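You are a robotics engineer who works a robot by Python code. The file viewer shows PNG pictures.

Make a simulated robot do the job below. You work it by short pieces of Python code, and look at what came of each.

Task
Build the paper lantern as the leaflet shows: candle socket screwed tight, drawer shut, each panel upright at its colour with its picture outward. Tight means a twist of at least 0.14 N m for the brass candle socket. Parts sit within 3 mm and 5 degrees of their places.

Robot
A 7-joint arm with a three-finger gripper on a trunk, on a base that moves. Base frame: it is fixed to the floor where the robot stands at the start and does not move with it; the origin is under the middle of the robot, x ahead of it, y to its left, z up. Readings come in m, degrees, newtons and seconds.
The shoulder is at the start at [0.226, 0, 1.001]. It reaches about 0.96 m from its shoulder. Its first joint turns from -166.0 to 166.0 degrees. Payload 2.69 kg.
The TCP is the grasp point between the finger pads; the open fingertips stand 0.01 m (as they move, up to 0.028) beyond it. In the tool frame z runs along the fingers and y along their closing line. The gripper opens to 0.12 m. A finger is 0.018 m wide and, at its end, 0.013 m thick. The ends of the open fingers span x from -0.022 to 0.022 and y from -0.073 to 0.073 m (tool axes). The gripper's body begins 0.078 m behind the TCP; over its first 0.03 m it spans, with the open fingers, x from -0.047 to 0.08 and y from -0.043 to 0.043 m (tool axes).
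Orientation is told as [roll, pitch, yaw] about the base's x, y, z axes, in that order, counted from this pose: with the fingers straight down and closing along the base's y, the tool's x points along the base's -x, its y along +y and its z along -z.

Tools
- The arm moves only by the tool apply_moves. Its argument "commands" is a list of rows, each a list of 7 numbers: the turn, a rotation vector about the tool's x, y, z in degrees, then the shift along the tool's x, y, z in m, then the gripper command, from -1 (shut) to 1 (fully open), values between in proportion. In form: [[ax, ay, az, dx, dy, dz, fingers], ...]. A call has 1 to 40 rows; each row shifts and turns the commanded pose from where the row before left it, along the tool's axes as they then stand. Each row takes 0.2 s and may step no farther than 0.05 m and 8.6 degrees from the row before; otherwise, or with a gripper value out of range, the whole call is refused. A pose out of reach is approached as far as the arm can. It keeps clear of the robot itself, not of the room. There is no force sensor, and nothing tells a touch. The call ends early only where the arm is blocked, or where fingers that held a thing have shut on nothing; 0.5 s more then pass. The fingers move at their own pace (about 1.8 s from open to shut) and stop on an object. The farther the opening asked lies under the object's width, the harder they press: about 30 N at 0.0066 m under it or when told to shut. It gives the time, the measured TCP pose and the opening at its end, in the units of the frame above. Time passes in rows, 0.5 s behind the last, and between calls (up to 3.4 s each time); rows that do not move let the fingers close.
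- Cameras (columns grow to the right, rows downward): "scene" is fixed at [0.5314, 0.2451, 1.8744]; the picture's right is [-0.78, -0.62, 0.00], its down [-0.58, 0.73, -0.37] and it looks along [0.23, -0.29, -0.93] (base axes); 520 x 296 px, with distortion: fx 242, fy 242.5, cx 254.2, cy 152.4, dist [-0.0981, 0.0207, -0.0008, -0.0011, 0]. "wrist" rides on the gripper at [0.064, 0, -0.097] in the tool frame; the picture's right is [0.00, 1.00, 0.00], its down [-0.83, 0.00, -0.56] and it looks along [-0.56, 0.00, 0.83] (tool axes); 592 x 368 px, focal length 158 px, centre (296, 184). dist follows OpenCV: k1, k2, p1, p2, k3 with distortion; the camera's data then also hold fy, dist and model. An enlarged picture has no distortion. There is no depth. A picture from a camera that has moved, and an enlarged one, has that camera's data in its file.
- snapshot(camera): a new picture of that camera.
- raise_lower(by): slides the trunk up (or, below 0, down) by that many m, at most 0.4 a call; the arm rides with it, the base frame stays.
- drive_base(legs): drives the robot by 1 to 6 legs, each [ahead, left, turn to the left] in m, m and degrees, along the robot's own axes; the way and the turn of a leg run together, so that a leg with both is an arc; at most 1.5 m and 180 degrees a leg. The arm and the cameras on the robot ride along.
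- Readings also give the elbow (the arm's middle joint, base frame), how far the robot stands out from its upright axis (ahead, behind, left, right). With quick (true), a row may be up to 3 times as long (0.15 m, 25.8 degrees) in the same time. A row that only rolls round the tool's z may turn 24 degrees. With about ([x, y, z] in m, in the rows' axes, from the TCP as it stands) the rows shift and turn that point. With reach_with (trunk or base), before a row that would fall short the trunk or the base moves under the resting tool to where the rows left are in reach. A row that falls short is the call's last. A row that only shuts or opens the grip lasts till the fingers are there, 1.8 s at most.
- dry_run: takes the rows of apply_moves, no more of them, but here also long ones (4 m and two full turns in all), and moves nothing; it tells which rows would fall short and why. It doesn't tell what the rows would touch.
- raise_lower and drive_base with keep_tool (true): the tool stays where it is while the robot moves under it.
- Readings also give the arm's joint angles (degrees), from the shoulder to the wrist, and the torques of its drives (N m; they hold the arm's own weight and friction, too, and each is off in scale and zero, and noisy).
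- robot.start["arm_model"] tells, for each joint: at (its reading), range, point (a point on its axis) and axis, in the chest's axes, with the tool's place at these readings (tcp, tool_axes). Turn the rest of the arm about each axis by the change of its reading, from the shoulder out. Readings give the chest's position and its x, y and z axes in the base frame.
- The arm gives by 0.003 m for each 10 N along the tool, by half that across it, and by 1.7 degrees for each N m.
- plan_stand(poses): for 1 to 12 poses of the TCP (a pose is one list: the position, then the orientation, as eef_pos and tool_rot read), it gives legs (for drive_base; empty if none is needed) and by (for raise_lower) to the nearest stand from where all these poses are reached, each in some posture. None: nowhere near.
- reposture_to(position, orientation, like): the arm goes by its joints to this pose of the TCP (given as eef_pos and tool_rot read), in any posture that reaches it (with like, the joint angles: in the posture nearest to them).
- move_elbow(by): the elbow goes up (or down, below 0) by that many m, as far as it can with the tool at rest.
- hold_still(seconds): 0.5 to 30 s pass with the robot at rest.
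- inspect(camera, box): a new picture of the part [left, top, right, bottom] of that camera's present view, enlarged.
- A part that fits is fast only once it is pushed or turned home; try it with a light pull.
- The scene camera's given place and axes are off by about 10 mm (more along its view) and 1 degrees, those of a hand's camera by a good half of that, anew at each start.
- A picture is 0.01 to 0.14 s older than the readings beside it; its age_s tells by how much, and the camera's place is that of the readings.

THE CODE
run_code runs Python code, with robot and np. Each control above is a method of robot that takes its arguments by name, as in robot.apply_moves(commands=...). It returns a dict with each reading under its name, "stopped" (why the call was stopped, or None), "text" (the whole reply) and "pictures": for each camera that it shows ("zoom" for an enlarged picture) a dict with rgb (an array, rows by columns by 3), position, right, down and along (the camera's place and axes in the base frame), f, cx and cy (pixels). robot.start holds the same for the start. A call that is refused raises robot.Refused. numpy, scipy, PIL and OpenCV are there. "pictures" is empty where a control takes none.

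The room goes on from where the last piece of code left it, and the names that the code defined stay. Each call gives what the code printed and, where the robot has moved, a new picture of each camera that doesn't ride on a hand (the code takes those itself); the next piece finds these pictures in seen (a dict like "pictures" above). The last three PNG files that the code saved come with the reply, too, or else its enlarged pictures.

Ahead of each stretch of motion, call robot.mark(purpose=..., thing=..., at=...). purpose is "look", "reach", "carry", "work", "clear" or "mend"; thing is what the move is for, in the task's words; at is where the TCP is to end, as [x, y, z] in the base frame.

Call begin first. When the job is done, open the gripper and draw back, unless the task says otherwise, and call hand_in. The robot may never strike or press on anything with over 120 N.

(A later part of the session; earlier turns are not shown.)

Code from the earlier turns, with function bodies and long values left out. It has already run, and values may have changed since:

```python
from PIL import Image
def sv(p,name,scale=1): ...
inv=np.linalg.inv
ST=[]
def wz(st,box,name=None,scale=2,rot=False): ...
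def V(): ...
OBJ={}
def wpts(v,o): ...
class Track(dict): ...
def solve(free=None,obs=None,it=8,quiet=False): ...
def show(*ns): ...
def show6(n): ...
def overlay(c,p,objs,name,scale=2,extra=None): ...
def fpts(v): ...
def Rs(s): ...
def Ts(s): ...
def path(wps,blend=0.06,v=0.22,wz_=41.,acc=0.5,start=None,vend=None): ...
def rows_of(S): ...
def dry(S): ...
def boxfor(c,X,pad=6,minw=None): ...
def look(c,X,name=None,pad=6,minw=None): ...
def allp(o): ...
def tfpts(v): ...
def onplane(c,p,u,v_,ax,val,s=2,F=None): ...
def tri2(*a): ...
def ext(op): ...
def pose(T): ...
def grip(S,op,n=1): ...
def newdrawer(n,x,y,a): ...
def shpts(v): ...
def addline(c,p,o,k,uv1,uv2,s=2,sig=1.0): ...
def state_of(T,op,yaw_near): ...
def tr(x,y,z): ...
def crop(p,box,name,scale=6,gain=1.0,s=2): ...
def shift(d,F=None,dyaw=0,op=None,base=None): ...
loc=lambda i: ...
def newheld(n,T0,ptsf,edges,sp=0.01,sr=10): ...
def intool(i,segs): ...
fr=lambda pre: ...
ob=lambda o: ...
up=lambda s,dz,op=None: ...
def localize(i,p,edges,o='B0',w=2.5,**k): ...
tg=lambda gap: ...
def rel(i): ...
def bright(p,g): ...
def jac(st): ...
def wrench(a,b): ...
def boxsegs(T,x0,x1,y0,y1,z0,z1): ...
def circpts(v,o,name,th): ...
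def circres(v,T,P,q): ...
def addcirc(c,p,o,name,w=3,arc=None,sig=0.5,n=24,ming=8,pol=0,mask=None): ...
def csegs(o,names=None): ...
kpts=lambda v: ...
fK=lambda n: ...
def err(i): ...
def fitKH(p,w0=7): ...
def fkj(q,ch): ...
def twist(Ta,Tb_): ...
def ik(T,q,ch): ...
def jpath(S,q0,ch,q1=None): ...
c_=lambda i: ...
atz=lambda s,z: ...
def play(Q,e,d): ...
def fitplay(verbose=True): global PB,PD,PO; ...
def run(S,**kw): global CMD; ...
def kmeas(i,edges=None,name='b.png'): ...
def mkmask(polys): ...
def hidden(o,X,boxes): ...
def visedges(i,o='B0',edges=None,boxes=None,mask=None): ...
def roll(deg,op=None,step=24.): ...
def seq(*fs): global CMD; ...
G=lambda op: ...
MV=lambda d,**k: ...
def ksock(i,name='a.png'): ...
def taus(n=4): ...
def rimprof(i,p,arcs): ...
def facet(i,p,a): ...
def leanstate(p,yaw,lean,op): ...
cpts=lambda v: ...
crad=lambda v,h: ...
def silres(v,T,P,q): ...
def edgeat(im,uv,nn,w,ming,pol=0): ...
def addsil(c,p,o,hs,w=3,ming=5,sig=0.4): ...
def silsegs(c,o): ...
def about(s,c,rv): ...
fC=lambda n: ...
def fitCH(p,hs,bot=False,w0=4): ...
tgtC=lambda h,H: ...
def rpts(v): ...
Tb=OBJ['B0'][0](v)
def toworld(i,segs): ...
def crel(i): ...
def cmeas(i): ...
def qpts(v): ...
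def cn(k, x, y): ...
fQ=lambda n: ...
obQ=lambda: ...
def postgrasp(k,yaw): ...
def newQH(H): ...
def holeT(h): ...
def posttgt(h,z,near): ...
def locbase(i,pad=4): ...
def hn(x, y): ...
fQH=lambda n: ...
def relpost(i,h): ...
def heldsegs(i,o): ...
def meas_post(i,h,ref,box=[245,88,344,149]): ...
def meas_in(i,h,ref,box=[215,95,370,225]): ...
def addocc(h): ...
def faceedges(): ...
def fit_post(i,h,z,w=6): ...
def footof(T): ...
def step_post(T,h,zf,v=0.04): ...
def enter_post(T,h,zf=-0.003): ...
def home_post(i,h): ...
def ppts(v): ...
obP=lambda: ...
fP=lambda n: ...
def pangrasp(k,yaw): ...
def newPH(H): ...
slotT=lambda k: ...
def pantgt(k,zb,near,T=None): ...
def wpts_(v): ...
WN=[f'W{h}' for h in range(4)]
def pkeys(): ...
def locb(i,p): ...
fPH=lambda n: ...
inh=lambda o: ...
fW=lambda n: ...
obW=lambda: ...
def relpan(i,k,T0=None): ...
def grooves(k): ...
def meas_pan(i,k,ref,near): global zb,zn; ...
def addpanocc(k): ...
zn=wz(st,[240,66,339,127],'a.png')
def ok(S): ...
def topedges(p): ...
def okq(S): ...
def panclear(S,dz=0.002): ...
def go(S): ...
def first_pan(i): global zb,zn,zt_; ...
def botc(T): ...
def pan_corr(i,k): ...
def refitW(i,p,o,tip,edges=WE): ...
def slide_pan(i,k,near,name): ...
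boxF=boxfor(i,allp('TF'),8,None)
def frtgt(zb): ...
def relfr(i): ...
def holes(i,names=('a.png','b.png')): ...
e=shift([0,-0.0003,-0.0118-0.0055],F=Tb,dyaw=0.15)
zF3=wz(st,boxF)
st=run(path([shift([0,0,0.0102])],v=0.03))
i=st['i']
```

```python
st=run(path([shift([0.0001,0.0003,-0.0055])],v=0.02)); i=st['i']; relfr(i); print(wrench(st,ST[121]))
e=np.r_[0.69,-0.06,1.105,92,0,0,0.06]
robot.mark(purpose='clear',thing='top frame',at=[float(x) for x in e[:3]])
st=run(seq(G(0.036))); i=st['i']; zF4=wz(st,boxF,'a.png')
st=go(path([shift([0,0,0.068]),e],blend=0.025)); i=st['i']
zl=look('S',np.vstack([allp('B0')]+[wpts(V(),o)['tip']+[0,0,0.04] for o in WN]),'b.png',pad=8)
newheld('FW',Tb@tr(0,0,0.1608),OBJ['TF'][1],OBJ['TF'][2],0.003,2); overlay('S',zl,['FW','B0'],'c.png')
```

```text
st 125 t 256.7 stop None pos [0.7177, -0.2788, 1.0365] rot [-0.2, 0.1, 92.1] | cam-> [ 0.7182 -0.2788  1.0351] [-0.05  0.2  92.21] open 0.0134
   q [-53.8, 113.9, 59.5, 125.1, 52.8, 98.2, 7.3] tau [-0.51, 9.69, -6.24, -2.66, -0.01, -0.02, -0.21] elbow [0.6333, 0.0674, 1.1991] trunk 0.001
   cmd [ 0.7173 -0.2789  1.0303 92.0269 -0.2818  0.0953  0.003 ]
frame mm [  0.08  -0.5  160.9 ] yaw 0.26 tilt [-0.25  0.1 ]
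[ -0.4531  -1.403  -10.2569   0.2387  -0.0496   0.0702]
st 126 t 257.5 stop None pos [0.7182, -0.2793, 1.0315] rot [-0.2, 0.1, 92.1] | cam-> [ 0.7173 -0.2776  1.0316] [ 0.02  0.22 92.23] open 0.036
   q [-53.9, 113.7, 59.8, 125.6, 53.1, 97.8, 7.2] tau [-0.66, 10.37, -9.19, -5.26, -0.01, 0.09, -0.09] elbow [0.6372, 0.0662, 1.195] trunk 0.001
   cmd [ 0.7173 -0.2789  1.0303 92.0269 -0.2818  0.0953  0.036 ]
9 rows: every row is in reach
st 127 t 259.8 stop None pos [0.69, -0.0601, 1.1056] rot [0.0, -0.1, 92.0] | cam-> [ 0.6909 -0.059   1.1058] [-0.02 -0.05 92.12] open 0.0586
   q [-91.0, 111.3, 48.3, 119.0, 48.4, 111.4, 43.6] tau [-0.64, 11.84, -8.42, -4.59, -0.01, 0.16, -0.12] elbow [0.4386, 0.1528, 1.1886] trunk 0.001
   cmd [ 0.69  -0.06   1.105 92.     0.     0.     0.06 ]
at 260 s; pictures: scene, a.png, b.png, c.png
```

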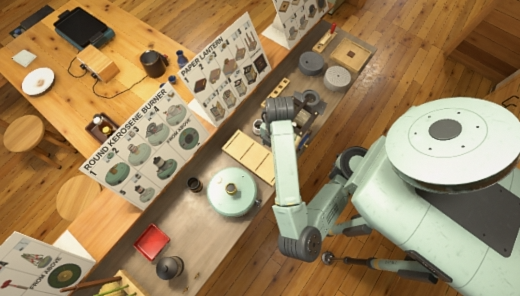

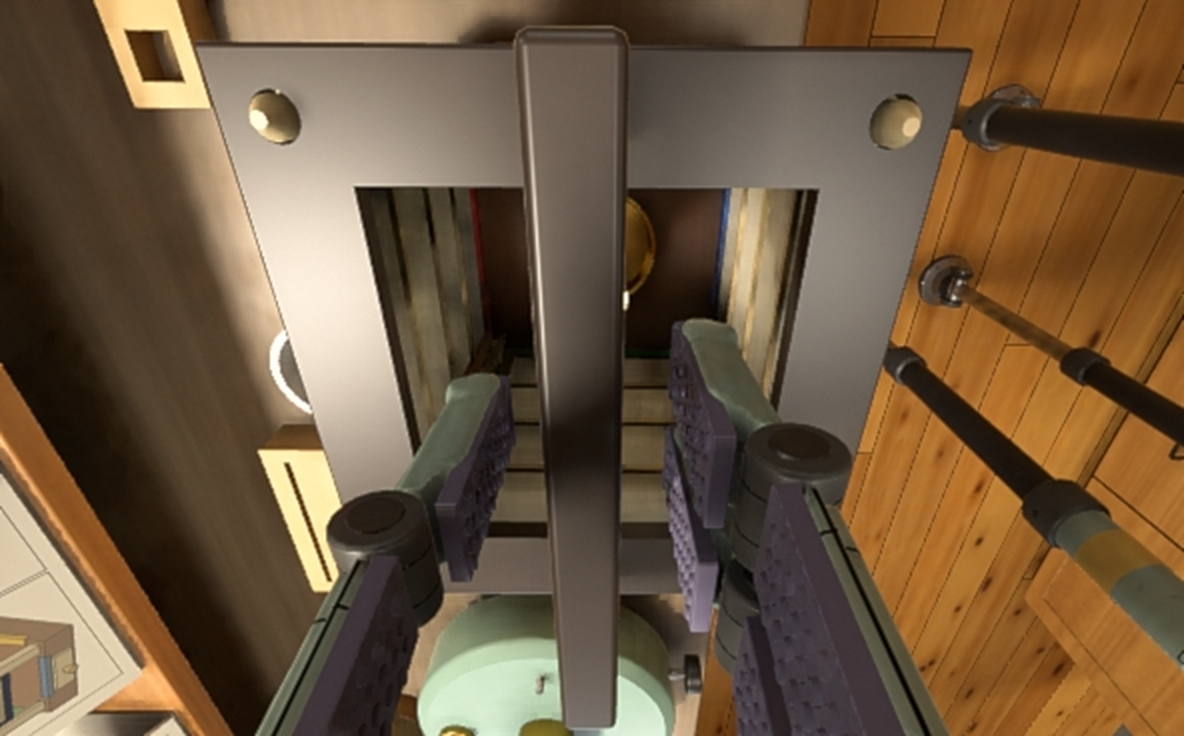

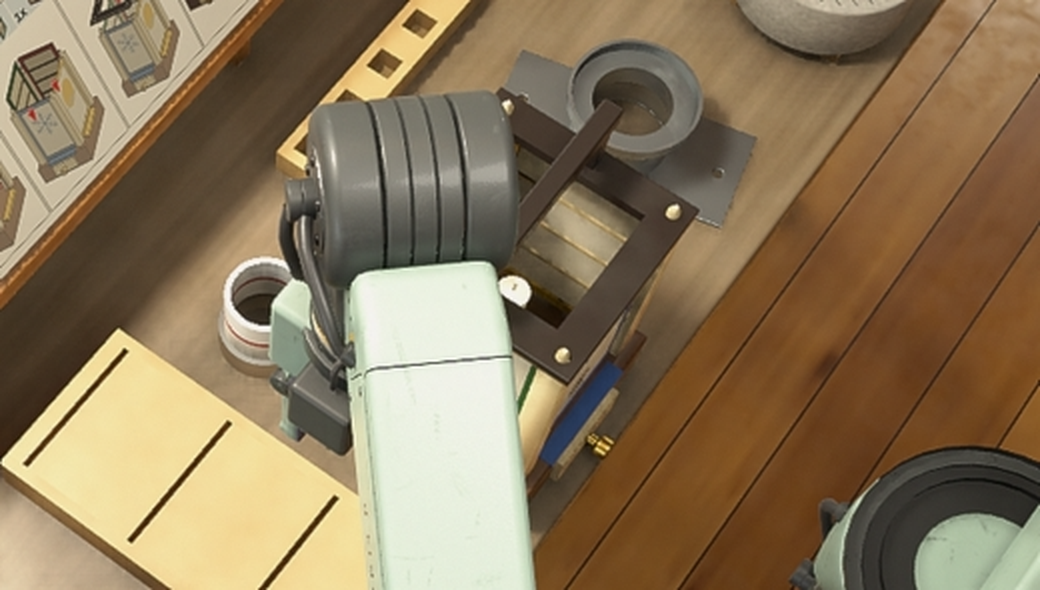

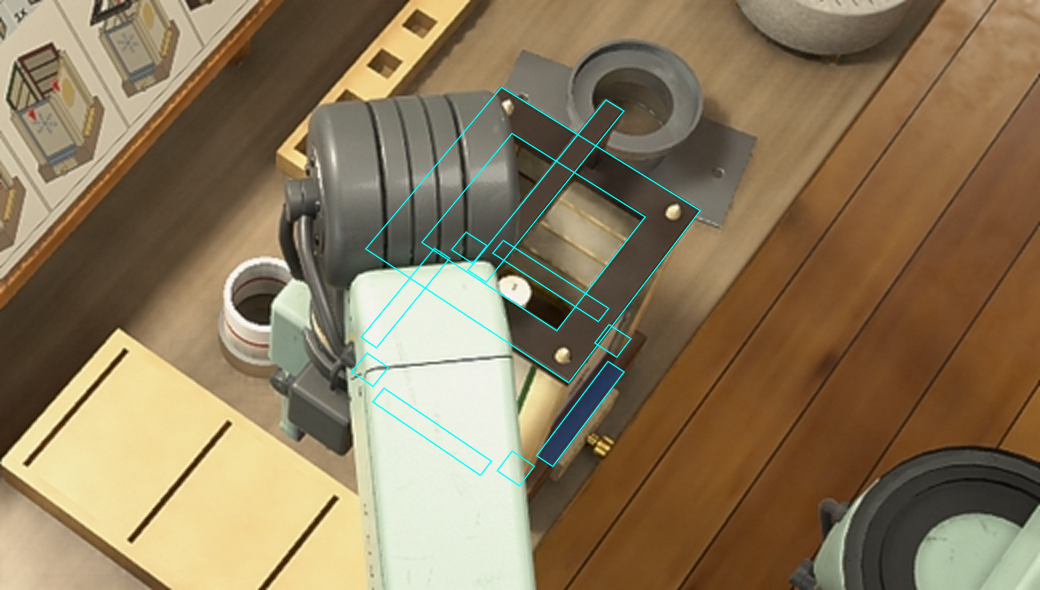

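```python
print(list(OBJ))
pz=lambda i:[p for p in ST[i]['pics'] if abs(p['f']-zn['f'])<1][0]
X,res_=tri2((104,pz(104),(982,643),2),(111,pz(111),(262,656),2),(88,pz(88),(273,629),2),(97,pz(97),(250,653),2)); print('candle top',(inv(Tb)@np.r_[X,1])[:3]*1e3,res_)
print('now',(inv(Tb)@np.r_[onplane('S',zl,514,291,2,X[2]),1])[:3]*1e3)
# drawer plate: front top corners, and the base's front edge
for a,b in [((81,pz(81),(757,261),2),(111,pz(111),(111,61),2)),((74,pz(74),(368,282),2),(111,pz(111),(487,63),2))]:
    X,r_=tri2(a,b); print('plate corner',(inv(Tb)@np.r_[X,1])[:3]*1e3,r_)
print('base foot edge',(inv(Tb)@np.r_[onplane(81,pz(81),600,266,2,0.7793),1])[:3]*1e3)
print({k:round(float(v_),4) for k,v_ in V().items() if k.startswith('d') and len(k)<4})
zd=look('S',np.array([(Tb@np.r_[-0.08,0,-0.02,1])[:3]]),'a.png',pad=20)
now=robot.snapshot(camera='scene')['pictures']['scene']; s0=robot.start['pictures']['scene']
im=np.vstack([np.asarray(s0['rgb']),np.asarray(now['rgb'])]).astype(np.uint8); Image.fromarray(im).resize((1040,1184),Image.LANCZOS).save('b.png')
sv(robot.snapshot(camera='wrist')['pictures']['wrist'],'c.png',2)
```

```text
['B0', 'D', 'F', 'TF', 'D2', 'D3', 'SH', 'D4', 'DH', 'D5', 'DH2', 'K', 'KH', 'KS31', 'KS32', 'KS33', 'KS34', 'KS35', 'KS36', 'KT', 'C', 'CH', 'R', 'KB', 'CB', 'Q1', 'Q2', 'Q3', 'Q4', 'QH', 'PY', 'PG', 'PB', 'PR', 'PH', 'W0', 'W1', 'W2', 'W3', 'FH', 'FW']
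candle top [-0.3811  0.2973 91.9543] [0.0003 0.     0.     0.0002]
now [-0.7113 -0.266  91.9543]
plate corner [-83.9519 -34.2358  -9.8261] [0. 0.]
plate corner [-83.8411  35.1504  -9.3303] [0.0002 0.0002]
base foot edge [-77.6079 -55.9027 -45.9741]
{'dL': 0.0837, 'dW': 0.0301, 'dH': 0.0233, 'dt': 0.0029}
at 260 s; pictures: a.png, b.png, c.png
```

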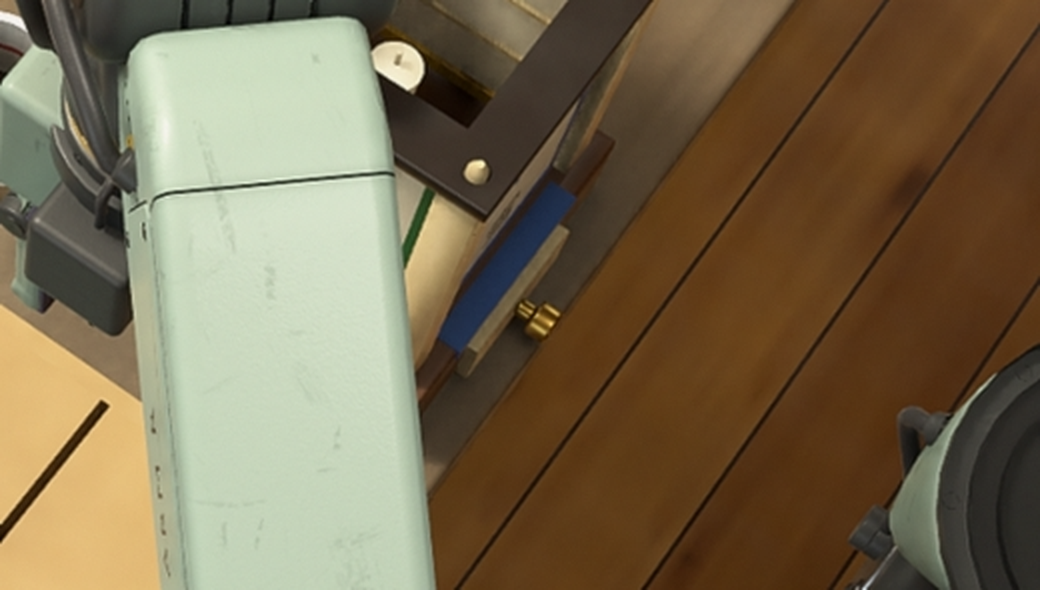

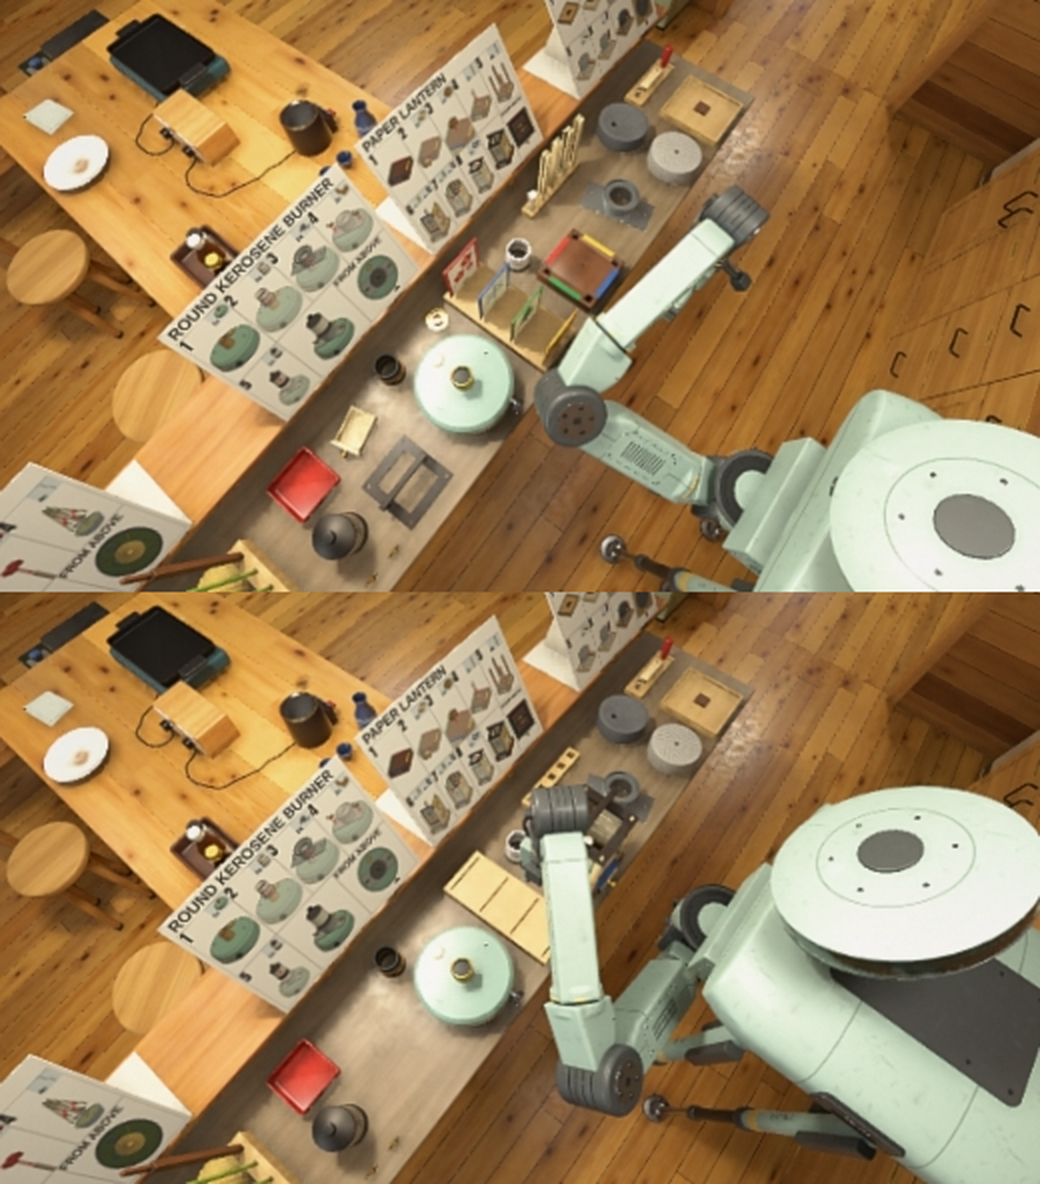

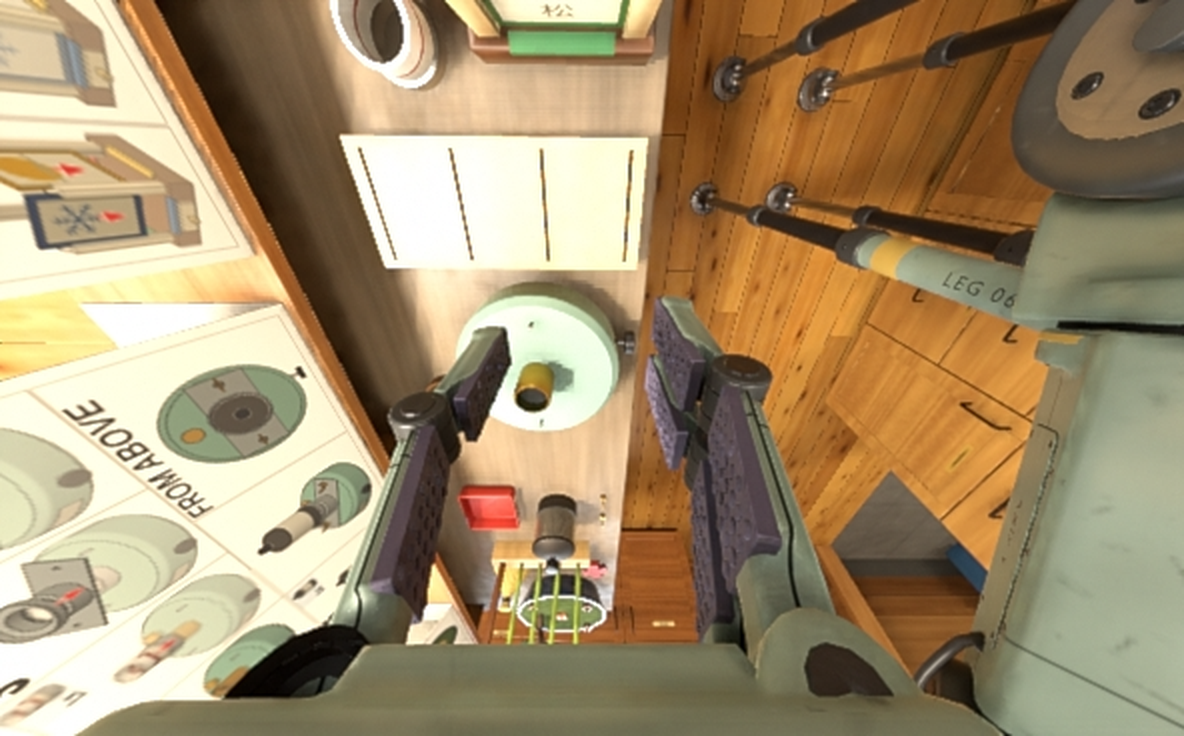

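Request:
hand_in()

```text
Handed in.
```

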